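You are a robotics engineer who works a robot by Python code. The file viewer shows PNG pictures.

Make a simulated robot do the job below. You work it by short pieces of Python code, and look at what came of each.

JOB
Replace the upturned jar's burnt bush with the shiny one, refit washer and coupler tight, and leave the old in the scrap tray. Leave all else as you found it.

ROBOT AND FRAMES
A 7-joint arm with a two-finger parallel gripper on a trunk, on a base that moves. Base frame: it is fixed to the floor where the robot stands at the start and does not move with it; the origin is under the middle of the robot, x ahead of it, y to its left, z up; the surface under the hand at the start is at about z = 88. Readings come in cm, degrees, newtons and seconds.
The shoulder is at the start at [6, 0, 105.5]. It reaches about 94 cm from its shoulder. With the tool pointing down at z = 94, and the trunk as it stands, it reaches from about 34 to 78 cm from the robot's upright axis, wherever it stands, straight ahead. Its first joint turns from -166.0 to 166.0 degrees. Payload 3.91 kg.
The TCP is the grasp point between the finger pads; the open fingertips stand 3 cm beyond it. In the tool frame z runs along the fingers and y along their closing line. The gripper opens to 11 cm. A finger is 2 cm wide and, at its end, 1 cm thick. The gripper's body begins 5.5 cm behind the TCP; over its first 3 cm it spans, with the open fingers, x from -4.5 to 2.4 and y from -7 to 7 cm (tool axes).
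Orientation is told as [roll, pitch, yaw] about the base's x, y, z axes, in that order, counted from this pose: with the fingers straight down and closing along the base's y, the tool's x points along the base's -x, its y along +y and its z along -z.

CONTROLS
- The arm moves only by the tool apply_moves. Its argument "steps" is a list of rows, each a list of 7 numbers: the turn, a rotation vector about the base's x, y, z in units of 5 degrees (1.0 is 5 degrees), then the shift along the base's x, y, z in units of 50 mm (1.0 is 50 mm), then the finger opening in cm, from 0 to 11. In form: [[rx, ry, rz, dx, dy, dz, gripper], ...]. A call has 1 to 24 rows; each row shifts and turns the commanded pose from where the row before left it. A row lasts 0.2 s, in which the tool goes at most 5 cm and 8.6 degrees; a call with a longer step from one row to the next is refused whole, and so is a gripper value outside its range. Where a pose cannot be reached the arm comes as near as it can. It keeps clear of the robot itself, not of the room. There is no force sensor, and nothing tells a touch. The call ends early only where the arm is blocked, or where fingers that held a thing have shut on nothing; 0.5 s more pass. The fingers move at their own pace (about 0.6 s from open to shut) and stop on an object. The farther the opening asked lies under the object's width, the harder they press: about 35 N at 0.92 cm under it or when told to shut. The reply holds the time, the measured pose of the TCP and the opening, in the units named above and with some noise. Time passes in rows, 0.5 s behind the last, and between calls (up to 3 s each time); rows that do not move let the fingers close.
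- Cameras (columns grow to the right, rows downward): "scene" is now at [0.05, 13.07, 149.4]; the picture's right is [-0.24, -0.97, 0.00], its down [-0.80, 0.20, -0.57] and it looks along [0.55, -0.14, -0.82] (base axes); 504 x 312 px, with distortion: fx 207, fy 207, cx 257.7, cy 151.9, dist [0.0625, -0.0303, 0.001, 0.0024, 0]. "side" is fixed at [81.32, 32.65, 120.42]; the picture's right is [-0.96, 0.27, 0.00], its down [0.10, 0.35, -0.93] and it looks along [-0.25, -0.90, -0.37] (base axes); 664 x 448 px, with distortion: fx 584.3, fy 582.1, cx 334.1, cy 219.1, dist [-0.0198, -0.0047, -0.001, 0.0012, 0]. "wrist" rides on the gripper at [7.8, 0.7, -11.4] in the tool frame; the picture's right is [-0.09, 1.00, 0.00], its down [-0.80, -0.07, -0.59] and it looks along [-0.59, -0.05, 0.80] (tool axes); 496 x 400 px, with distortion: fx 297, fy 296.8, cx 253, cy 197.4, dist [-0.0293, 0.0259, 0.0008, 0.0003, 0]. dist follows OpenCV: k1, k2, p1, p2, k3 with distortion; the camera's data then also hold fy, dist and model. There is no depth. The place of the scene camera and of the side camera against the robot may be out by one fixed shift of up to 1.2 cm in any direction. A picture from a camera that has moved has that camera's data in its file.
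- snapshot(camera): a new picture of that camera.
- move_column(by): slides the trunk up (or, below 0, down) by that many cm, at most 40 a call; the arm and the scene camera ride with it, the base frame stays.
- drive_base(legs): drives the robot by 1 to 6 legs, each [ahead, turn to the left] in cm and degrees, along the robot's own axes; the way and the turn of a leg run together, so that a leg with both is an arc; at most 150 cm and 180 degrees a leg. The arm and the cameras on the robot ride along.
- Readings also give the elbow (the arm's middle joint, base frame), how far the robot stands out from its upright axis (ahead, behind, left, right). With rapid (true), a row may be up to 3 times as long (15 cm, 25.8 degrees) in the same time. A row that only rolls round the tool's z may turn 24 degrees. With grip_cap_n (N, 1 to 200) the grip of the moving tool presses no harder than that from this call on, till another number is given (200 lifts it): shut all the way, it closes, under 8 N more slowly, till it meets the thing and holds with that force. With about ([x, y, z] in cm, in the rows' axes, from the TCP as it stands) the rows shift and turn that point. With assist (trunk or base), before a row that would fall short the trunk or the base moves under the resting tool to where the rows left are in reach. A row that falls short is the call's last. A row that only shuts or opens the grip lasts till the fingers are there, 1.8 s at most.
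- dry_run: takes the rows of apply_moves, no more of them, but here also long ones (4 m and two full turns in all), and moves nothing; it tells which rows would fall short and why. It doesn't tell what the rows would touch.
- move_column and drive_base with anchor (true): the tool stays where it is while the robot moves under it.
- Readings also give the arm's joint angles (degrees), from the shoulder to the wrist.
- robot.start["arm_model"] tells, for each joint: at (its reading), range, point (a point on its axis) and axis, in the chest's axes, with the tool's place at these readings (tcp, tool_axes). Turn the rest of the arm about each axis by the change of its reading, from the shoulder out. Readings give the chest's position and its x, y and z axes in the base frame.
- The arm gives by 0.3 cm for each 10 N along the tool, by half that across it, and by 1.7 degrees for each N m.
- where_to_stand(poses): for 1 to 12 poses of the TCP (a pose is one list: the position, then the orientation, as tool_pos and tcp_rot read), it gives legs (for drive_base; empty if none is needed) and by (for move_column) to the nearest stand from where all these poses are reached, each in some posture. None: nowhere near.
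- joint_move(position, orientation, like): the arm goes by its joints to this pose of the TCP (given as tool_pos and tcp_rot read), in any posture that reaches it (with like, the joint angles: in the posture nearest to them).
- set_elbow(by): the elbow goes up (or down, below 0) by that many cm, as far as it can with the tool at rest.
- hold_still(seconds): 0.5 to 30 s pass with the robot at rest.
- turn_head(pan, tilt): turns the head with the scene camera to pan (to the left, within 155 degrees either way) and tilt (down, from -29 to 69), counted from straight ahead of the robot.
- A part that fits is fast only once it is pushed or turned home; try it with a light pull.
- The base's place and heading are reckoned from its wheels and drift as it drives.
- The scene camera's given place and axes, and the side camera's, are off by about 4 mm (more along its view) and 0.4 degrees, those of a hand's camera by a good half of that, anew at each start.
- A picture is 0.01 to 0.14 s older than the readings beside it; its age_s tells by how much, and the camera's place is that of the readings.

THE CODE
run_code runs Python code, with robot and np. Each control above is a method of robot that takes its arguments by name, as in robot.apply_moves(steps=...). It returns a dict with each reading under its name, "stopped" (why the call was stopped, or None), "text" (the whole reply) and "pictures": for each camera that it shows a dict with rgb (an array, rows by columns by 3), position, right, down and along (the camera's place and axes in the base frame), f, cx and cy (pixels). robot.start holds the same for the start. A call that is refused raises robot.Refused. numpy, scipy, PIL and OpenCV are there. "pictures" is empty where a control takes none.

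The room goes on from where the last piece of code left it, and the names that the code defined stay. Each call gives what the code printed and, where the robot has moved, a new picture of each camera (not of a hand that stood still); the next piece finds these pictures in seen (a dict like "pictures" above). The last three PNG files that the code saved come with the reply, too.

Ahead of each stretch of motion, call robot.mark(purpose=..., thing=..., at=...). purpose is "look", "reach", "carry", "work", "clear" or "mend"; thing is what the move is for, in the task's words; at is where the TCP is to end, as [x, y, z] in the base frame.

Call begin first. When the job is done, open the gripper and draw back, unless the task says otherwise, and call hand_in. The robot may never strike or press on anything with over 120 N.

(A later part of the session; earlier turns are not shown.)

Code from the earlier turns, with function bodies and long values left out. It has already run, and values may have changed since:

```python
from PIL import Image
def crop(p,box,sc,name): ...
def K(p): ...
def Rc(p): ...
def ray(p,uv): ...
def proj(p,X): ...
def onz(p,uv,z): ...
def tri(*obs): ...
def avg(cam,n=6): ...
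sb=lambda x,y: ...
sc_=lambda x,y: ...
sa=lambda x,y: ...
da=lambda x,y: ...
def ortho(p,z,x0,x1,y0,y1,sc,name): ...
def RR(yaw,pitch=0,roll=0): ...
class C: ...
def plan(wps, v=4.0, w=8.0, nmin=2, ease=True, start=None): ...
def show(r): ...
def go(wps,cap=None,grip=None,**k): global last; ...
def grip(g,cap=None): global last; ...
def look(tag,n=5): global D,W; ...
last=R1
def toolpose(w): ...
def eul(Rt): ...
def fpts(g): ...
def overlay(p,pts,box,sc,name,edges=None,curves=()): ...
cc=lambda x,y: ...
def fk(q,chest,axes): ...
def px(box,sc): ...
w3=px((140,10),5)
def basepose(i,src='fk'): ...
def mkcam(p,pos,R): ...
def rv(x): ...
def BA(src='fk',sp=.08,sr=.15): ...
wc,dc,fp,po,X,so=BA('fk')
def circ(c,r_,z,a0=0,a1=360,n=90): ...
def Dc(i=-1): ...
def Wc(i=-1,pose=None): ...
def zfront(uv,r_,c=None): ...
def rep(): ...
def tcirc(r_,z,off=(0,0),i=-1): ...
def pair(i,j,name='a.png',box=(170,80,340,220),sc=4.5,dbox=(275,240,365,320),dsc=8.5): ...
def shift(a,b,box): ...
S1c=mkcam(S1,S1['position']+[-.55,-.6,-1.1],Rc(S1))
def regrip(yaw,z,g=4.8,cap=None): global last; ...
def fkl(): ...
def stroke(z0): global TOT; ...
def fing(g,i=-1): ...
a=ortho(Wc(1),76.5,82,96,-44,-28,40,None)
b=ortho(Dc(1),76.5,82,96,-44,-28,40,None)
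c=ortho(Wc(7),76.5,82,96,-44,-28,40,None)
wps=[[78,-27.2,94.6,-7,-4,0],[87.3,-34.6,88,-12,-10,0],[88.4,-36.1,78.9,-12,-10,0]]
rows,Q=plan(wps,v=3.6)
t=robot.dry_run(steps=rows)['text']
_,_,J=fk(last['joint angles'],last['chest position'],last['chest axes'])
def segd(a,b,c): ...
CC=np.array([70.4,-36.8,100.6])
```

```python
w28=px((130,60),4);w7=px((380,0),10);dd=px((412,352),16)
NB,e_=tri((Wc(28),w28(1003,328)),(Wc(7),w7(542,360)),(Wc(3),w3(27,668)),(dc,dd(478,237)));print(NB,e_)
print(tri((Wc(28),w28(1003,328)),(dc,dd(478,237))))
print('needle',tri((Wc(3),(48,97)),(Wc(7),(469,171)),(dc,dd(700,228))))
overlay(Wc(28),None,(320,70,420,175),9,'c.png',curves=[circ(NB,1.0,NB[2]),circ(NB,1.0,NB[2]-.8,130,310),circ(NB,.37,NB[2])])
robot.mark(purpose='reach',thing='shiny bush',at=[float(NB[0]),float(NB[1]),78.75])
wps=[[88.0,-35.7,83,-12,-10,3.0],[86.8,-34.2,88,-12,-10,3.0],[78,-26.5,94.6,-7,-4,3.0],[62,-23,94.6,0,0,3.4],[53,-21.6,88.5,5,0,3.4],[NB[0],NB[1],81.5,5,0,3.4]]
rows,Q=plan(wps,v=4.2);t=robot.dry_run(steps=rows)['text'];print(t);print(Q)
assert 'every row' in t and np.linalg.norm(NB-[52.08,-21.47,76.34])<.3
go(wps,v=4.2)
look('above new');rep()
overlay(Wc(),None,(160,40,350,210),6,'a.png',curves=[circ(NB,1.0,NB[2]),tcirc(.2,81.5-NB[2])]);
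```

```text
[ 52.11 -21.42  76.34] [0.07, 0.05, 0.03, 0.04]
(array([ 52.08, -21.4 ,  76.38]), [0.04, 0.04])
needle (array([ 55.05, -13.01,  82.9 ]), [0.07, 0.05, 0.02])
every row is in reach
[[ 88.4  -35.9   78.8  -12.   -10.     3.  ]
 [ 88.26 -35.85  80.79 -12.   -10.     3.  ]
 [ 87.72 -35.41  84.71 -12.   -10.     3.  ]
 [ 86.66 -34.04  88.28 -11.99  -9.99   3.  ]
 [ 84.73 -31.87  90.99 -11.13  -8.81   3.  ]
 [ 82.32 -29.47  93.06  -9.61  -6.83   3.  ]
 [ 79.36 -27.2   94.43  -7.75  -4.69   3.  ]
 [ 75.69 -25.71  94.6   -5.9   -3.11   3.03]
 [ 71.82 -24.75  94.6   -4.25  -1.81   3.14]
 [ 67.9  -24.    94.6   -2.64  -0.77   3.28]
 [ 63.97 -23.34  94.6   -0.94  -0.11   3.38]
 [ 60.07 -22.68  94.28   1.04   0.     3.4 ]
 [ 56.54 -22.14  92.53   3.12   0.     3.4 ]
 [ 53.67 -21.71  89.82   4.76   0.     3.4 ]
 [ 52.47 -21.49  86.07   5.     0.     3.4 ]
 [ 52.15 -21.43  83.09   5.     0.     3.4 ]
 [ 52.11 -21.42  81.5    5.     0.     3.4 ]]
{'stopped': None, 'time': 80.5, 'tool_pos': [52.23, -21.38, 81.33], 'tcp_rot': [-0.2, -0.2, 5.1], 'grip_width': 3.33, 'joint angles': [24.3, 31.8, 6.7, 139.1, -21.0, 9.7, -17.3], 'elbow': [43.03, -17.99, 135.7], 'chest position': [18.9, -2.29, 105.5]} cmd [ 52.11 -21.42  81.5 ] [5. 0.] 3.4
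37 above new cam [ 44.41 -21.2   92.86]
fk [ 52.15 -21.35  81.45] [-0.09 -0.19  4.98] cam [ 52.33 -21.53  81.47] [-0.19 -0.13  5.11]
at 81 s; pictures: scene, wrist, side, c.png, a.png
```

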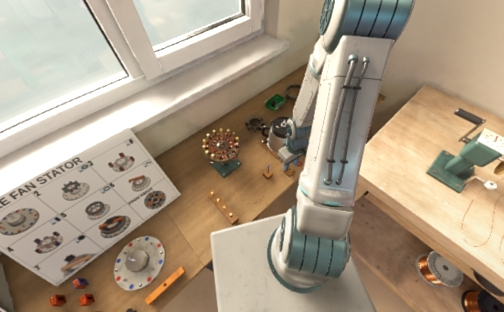

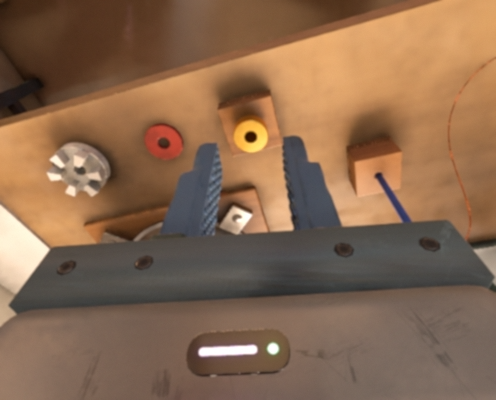

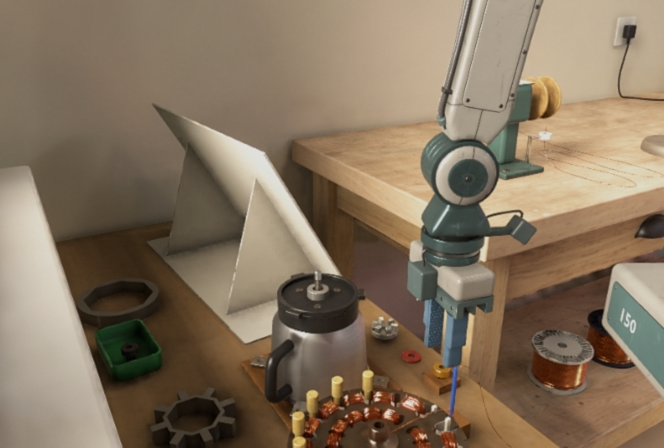

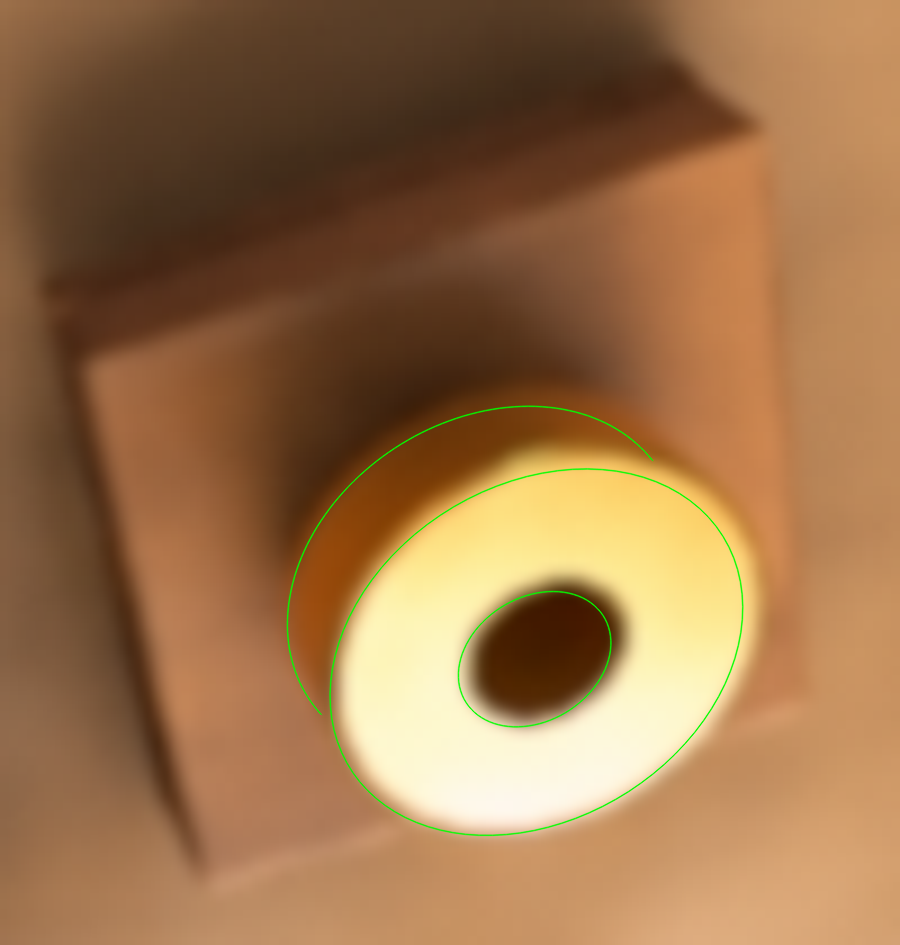

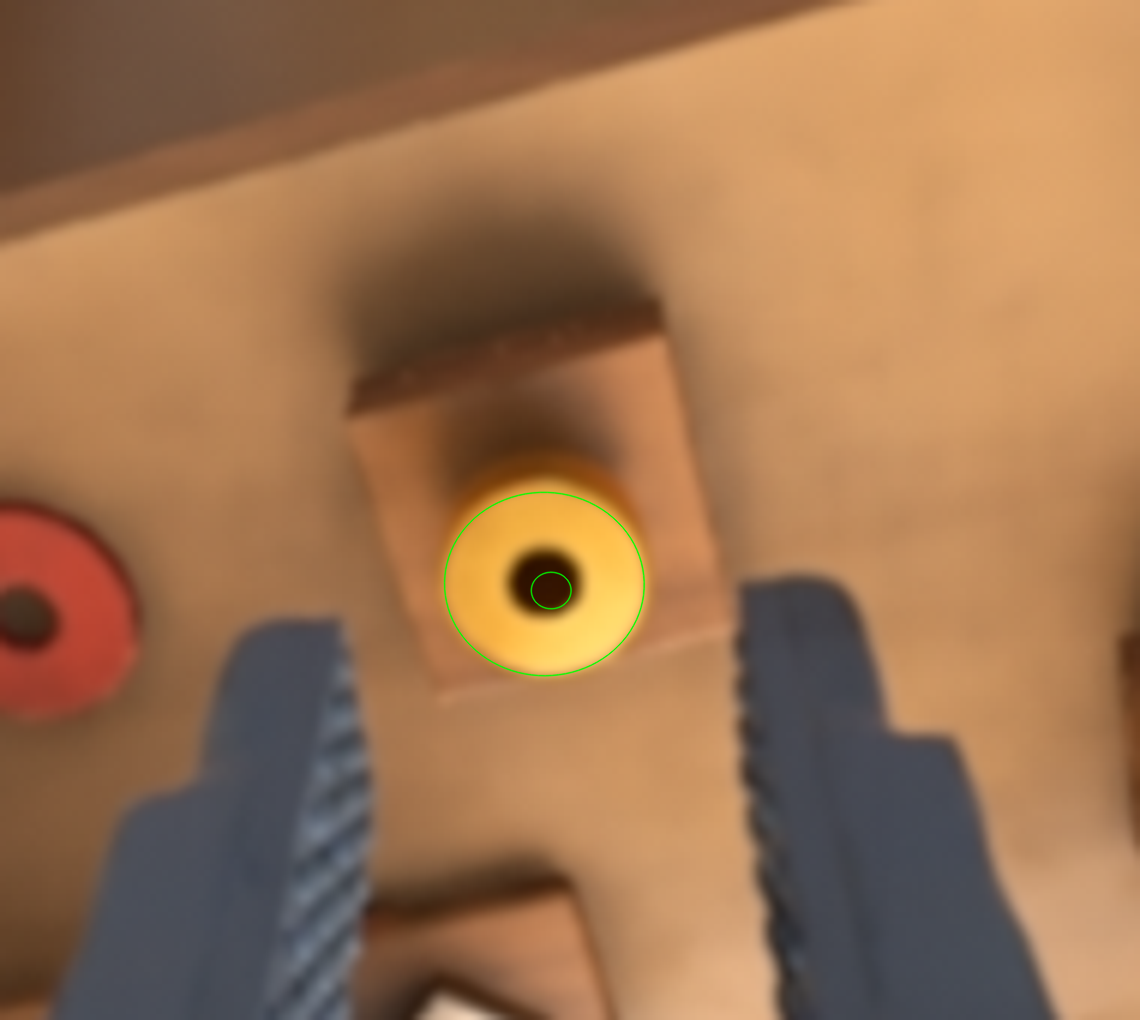

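```python
NG=np.array([52.02,-21.47])
go([[*NG,78.82,5,0,3.4]],v=1.3)
look('at new');rep()
overlay(Wc(),None,(180,80,330,210),7,'a.png',curves=[tcirc(1.03,2.42),tcirc(.37,2.42)])
overlay(Dc(),None,(405,330,475,400),13,'b.png',curves=fing(3.3)+[circ(NB,1.03,NB[2]),circ(NB,1.03,NB[2]-.8,-30,150)]);
```

```text
{'stopped': None, 'time': 81.7, 'tool_pos': [52.19, -21.38, 78.8], 'tcp_rot': [-0.2, -0.2, 5.1], 'grip_width': 3.33, 'joint angles': [21.4, 36.5, 3.3, 138.6, -21.8, 5.1, -16.5], 'elbow': [45.84, -18.5, 133.81], 'chest position': [18.89, -2.3, 105.5]} cmd [ 52.02 -21.47  78.82] [5. 0.] 3.4
38 at new cam [ 44.33 -21.14  90.13]
fk [ 52.   -21.36  78.78] [-0.07 -0.2   5.03] cam [ 52.25 -21.47  78.74] [-0.16 -0.15  5.1 ]
at 82 s; pictures: scene, wrist, side, a.png, b.png
```

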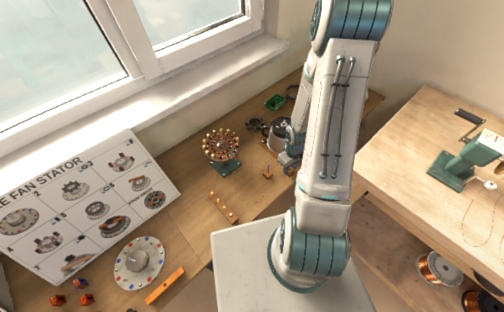

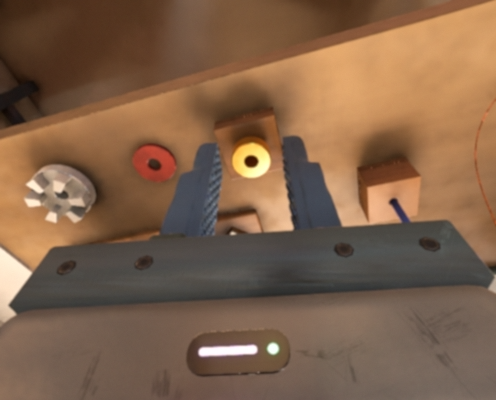

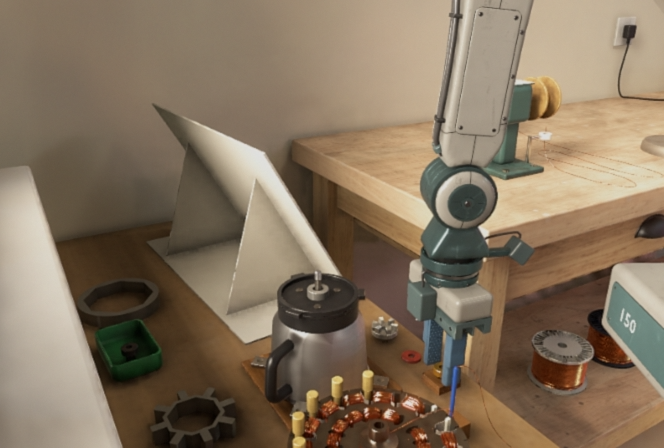

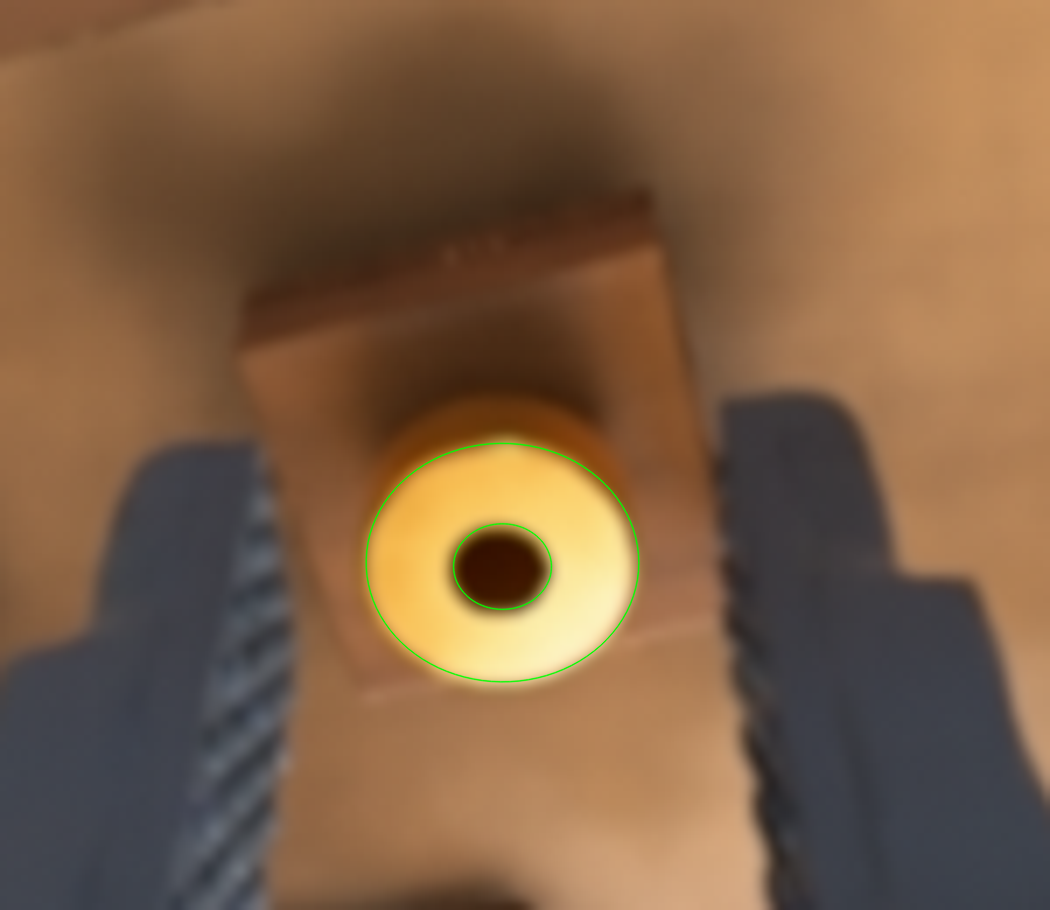

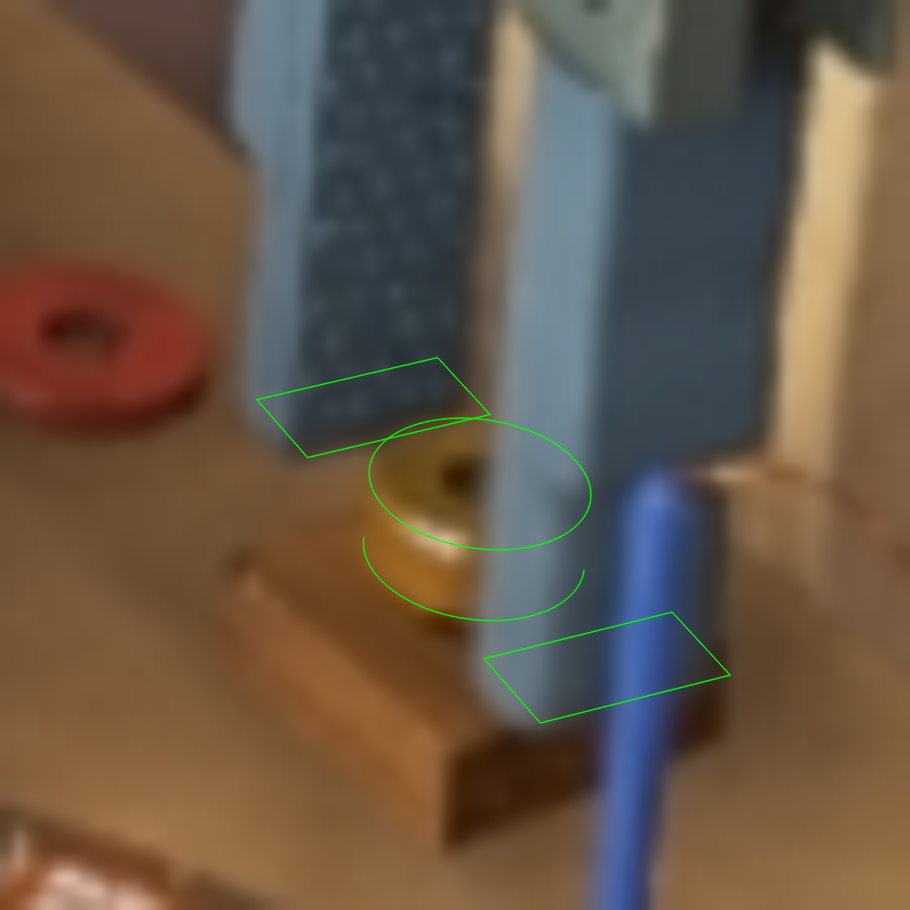

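```python
robot.mark(purpose='carry',thing='shiny bush',at=[66.33,-26.5,90.0])
grip(0)
look('new gripped');rep()
go([[*NG,82,5,0,0]],v=1.3)
look('new lifted');rep()
pair(-2,-1,dbox=(395,320,485,400))
```

```text
{'stopped': None, 'time': 82.3, 'tool_pos': [52.19, -21.37, 78.8], 'tcp_rot': [-0.2, -0.2, 5.1], 'grip_width': 1.97, 'joint angles': [21.4, 36.5, 3.3, 138.6, -21.8, 5.1, -16.5], 'elbow': [45.88, -18.41, 133.68], 'chest position': [18.89, -2.29, 105.5]} cmd [ 52.02 -21.47  78.82] [5. 0.] 0
39 new gripped cam [ 44.32 -21.13  90.12]
fk [ 52.   -21.36  78.78] [-0.08 -0.2   5.03] cam [ 52.24 -21.46  78.73] [-0.17 -0.16  5.11]
{'stopped': None, 'time': 83.6, 'tool_pos': [52.29, -21.25, 82.02], 'tcp_rot': [-0.2, -0.2, 5.0], 'grip_width': 1.97, 'joint angles': [25.0, 30.8, 7.5, 139.4, -20.7, 10.6, -17.6], 'elbow': [42.56, -17.92, 136.15], 'chest position': [18.9, -2.29, 105.5]} cmd [ 52.02 -21.47  82.  ] [5. 0.] 0.0
40 new lifted cam [ 44.32 -21.14  93.31]
fk [ 52.04 -21.24  81.99] [ 0.02 -0.12  4.99] cam [ 52.22 -21.46  81.91] [-0.07 -0.07  5.04]
at 84 s; pictures: scene, wrist, side, a.png
```

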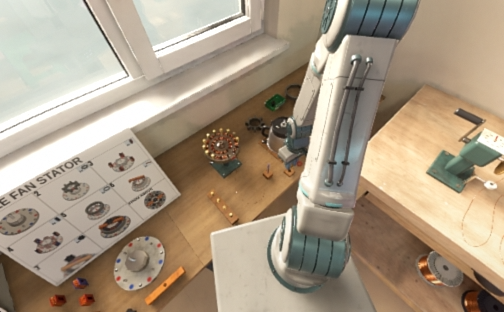

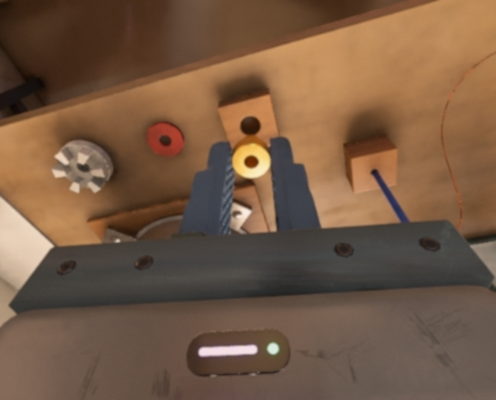

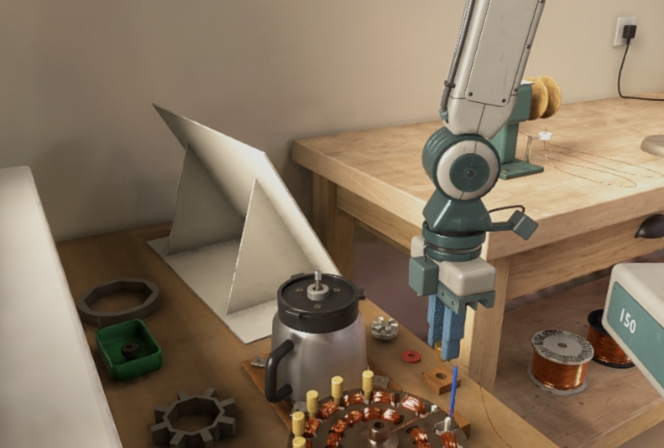

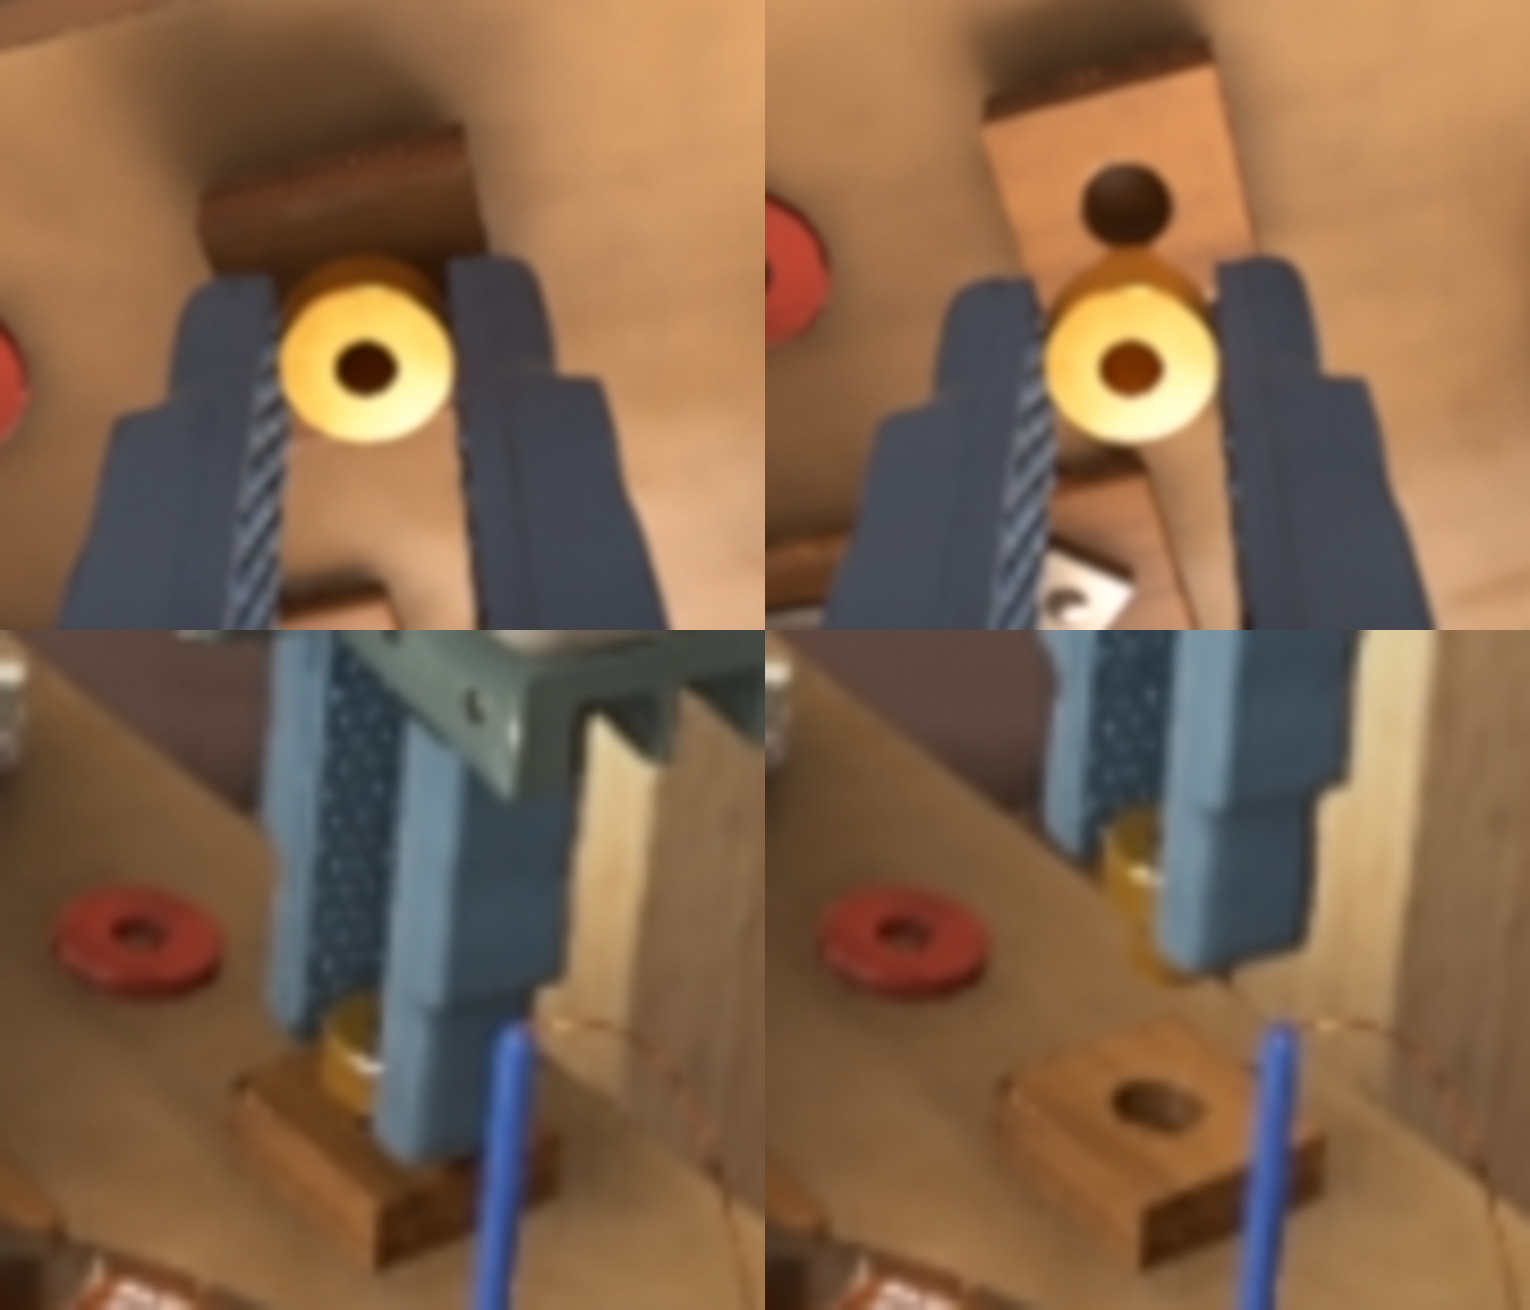

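```python
go([[52.8,-21.8,88,4,0,0],[58.5,-23.9,94.8,1,0,0],[65.6,-26.3,95.2,-1,0,0],[66.28,-26.5,94.0,-1,0,0]],v=3.4)
look('new above shaft');rep()
pair(33,-1,box=(210,90,295,185),sc=9,dbox=(293,240,343,305),dsc=15.3)
```

```text
{'stopped': None, 'time': 85.8, 'tool_pos': [66.58, -26.55, 94.08], 'tcp_rot': [0.0, 0.3, -0.7], 'grip_width': 1.97, 'joint angles': [29.5, 28.6, 19.4, 109.5, -13.4, 44.4, -16.4], 'elbow': [40.81, -17.94, 137.07], 'chest position': [18.89, -2.29, 105.51]} cmd [ 66.28 -26.5   94.  ] [-1.  0.] 0.0
41 new above shaft cam [ 58.79 -25.46 105.56]
fk [ 66.31 -26.47  94.08] [-0.03  0.38 -0.65] cam [ 66.57 -26.56  94.12] [-0.07  0.21 -0.64]
at 86 s; pictures: scene, wrist, side, a.png
```

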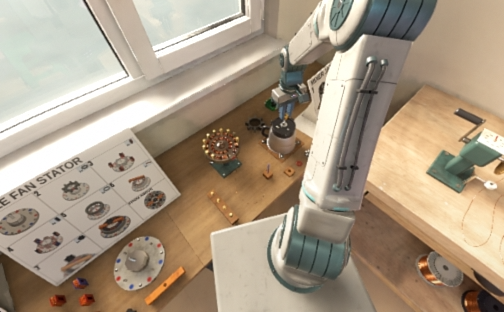

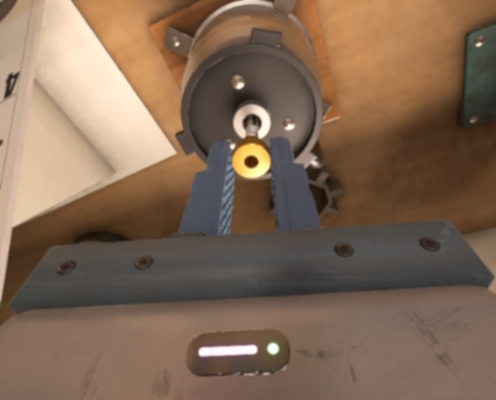

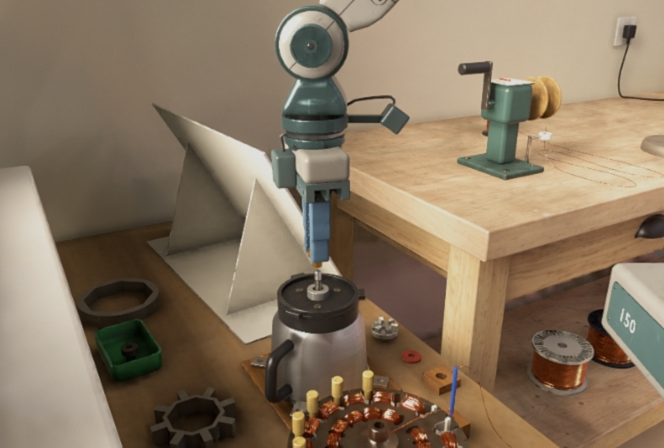

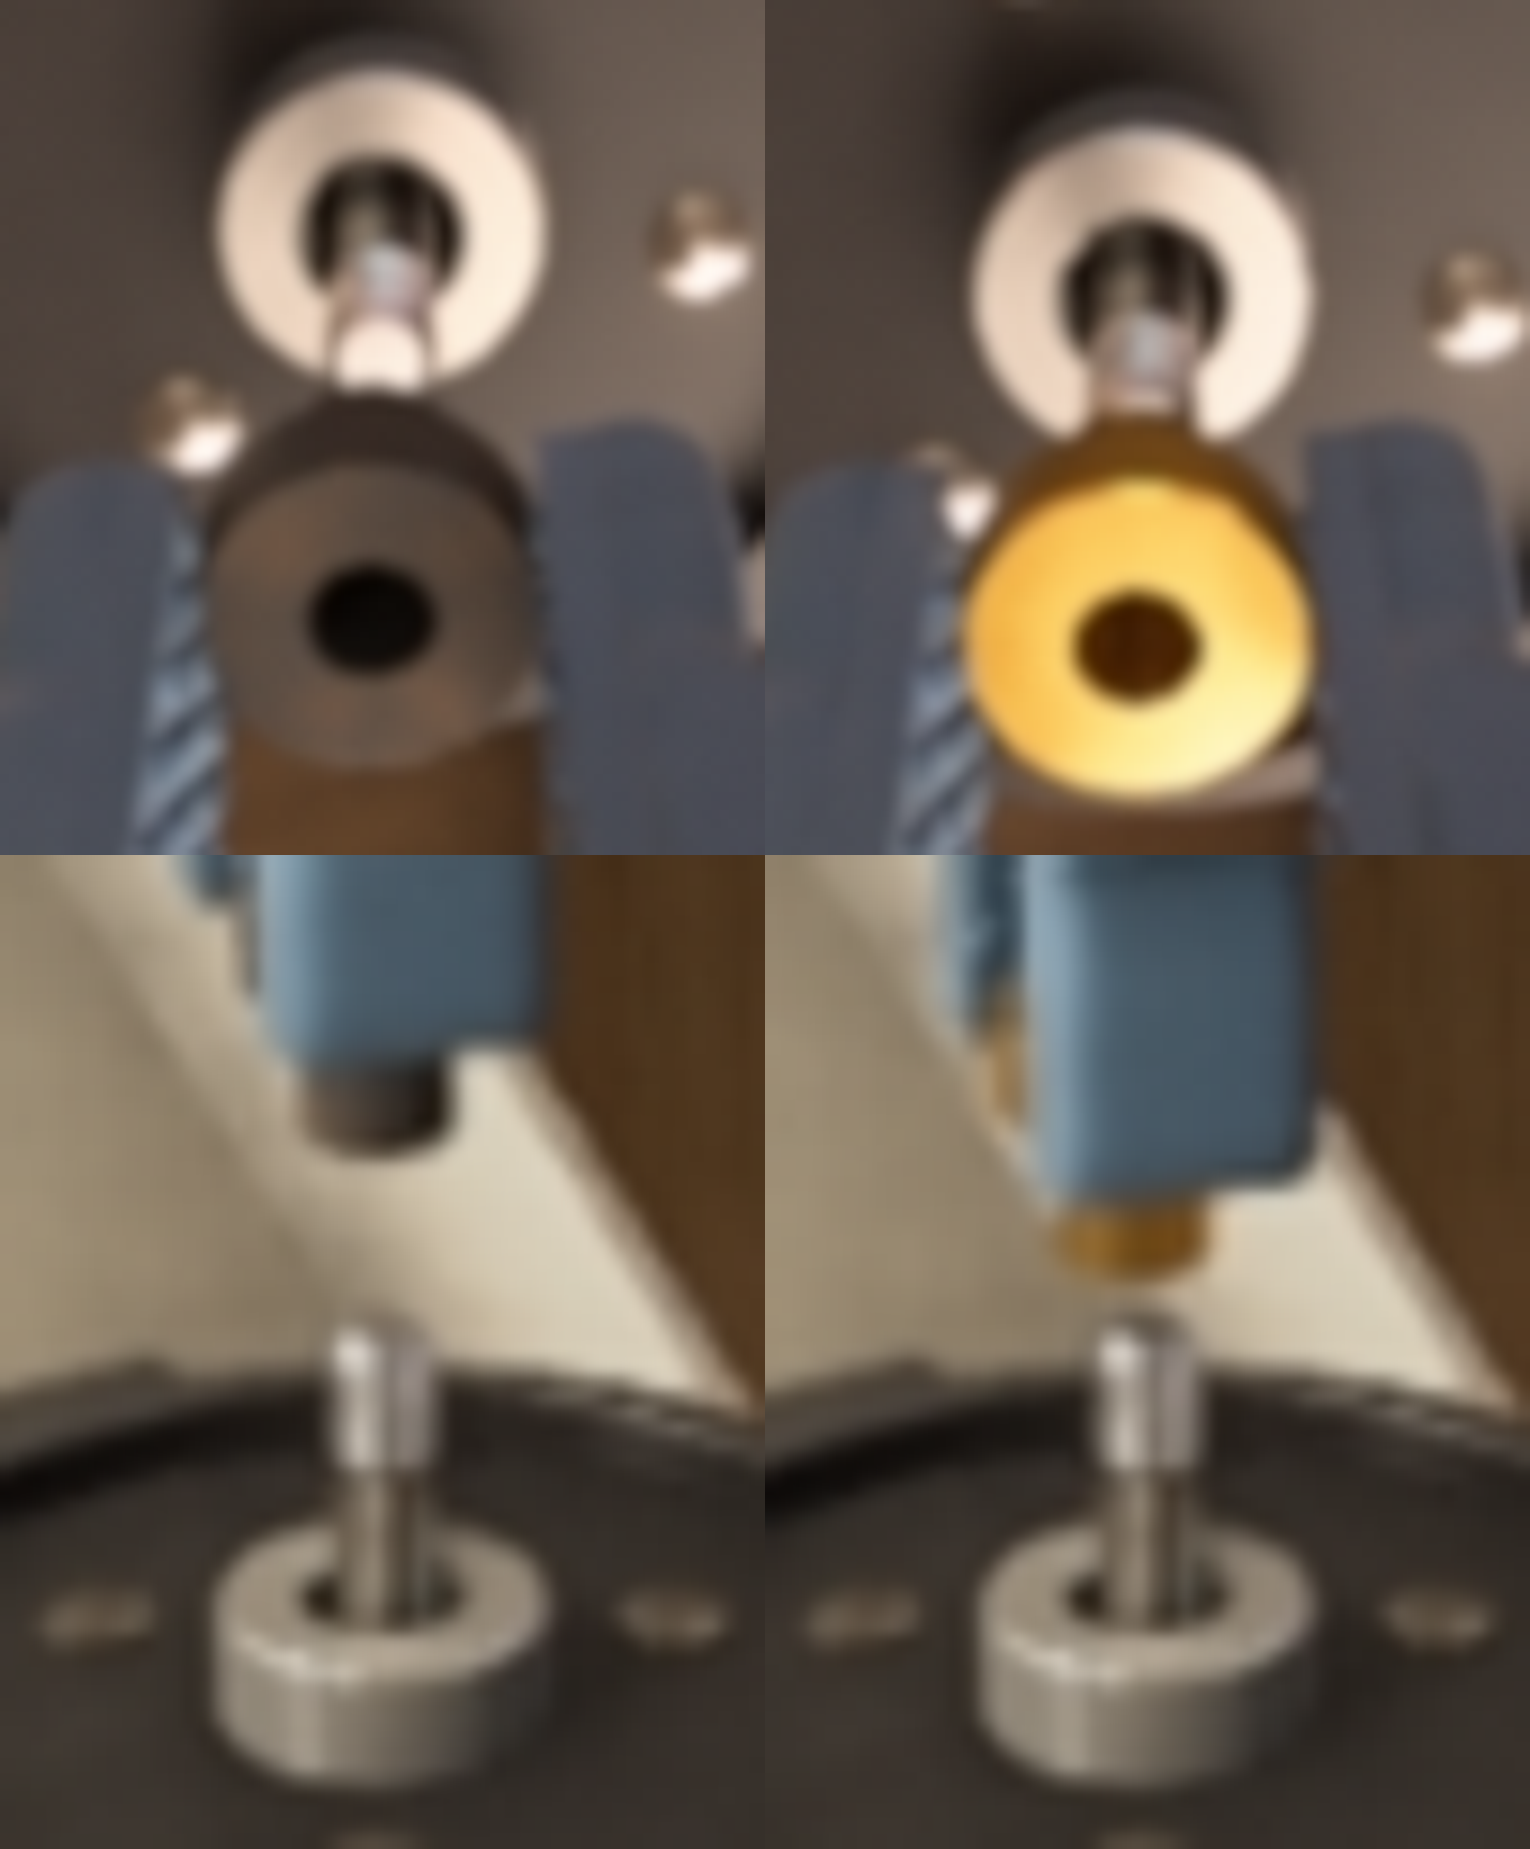

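```python
go([[66.19,-26.465,93.55,-1,0,0]],v=.5)
look('new at tip');rep()
pair(-2,-1,box=(210,90,295,185),sc=9,dbox=(293,240,343,305),dsc=15.3)
```

```text
{'stopped': None, 'time': 86.6, 'tool_pos': [66.34, -26.39, 93.58], 'tcp_rot': [-0.1, 0.3, -0.7], 'grip_width': 1.97, 'joint angles': [29.4, 28.8, 19.2, 109.9, -13.6, 43.6, -16.2], 'elbow': [41.16, -17.78, 136.93], 'chest position': [18.89, -2.29, 105.51]} cmd [ 66.19 -26.46  93.55] [-1.  0.] 0.0
42 new at tip cam [ 58.69 -25.29 105.05]
fk [ 66.24 -26.48  93.71] [-0.14  0.21 -0.71] cam [ 66.42 -26.41  93.59] [-0.14  0.41 -0.66]
at 87 s; pictures: scene, wrist, side, a.png
```

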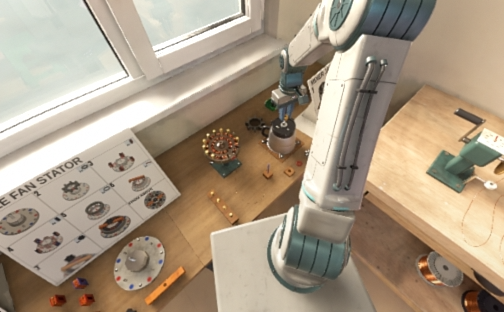

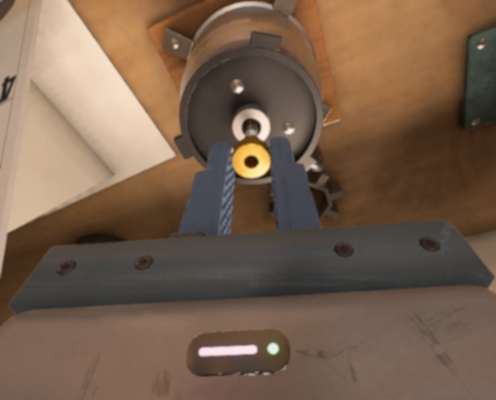

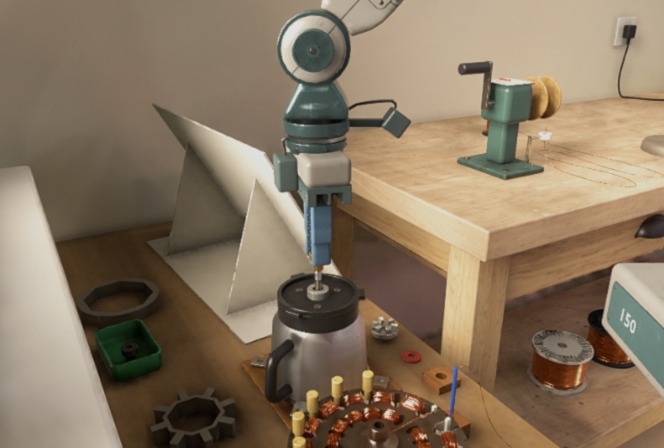

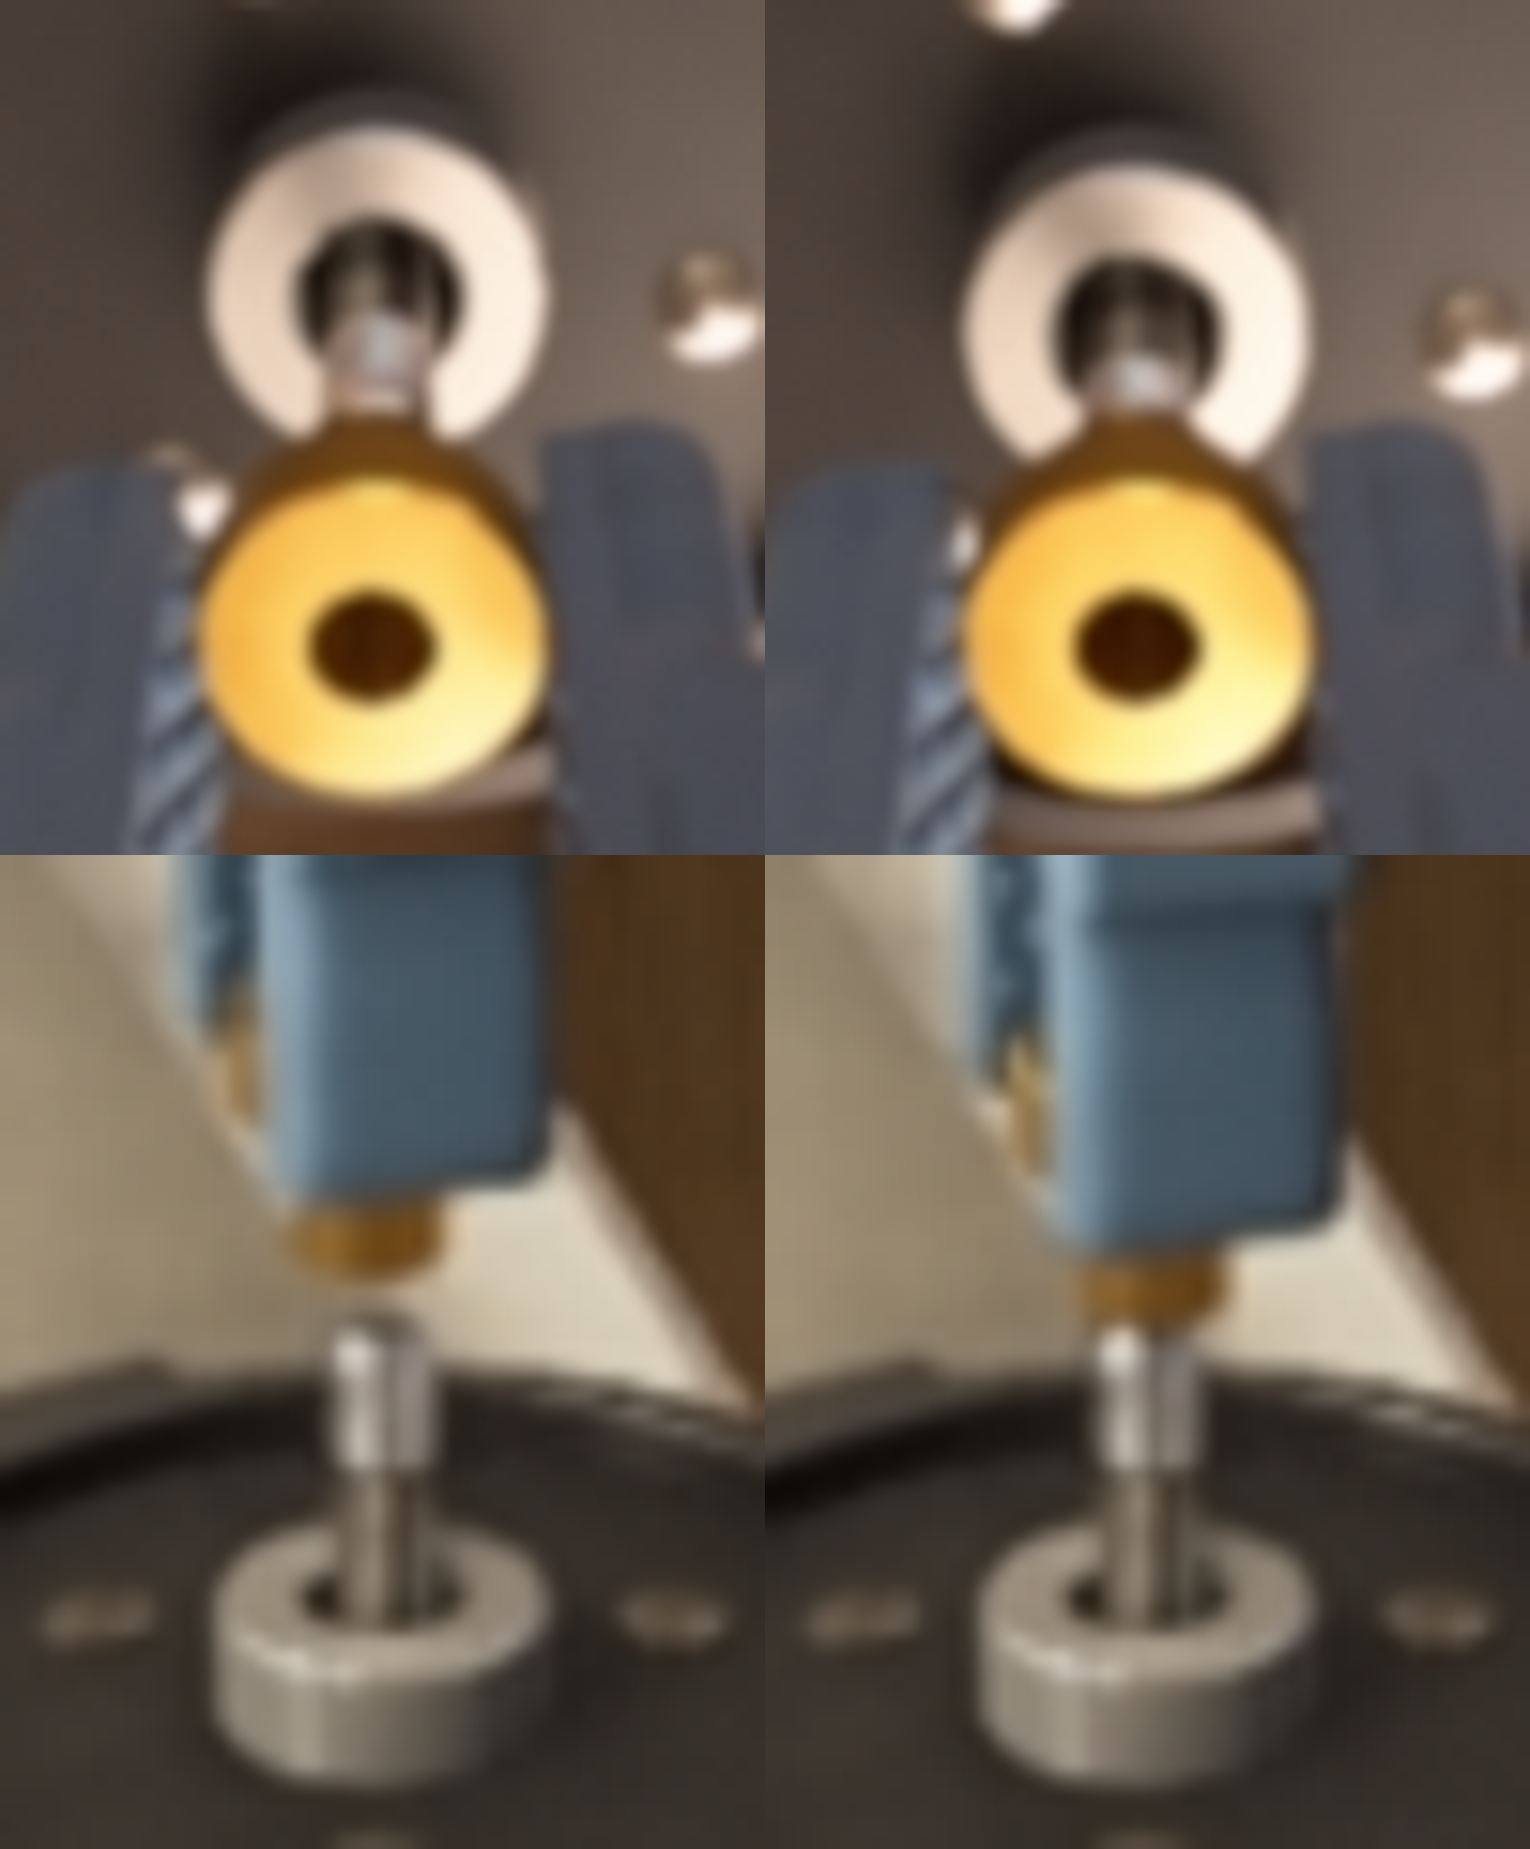

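```python
go([[66.205,-26.465,92.75,-1,0,0]],v=.3)
look('new on shaft');rep()
pair(-2,-1,box=(210,90,295,185),sc=9,dbox=(293,240,343,305),dsc=15.3)
```

```text
{'stopped': None, 'time': 87.7, 'tool_pos': [66.41, -26.42, 92.62], 'tcp_rot': [-0.1, 0.3, -0.7], 'grip_width': 1.97, 'joint angles': [29.0, 29.7, 18.8, 110.2, -14.0, 42.5, -15.8], 'elbow': [41.67, -18.0, 136.5], 'chest position': [18.9, -2.29, 105.5]} cmd [ 66.2  -26.46  92.75] [-1.  0.] 0.0
43 new on shaft cam [ 58.7  -25.51 104.24]
fk [ 66.26 -26.43  92.81] [-0.11  0.29 -0.72] cam [ 66.47 -26.63  92.8 ] [-0.16  0.21 -0.67]
at 88 s; pictures: scene, wrist, side, a.png
```

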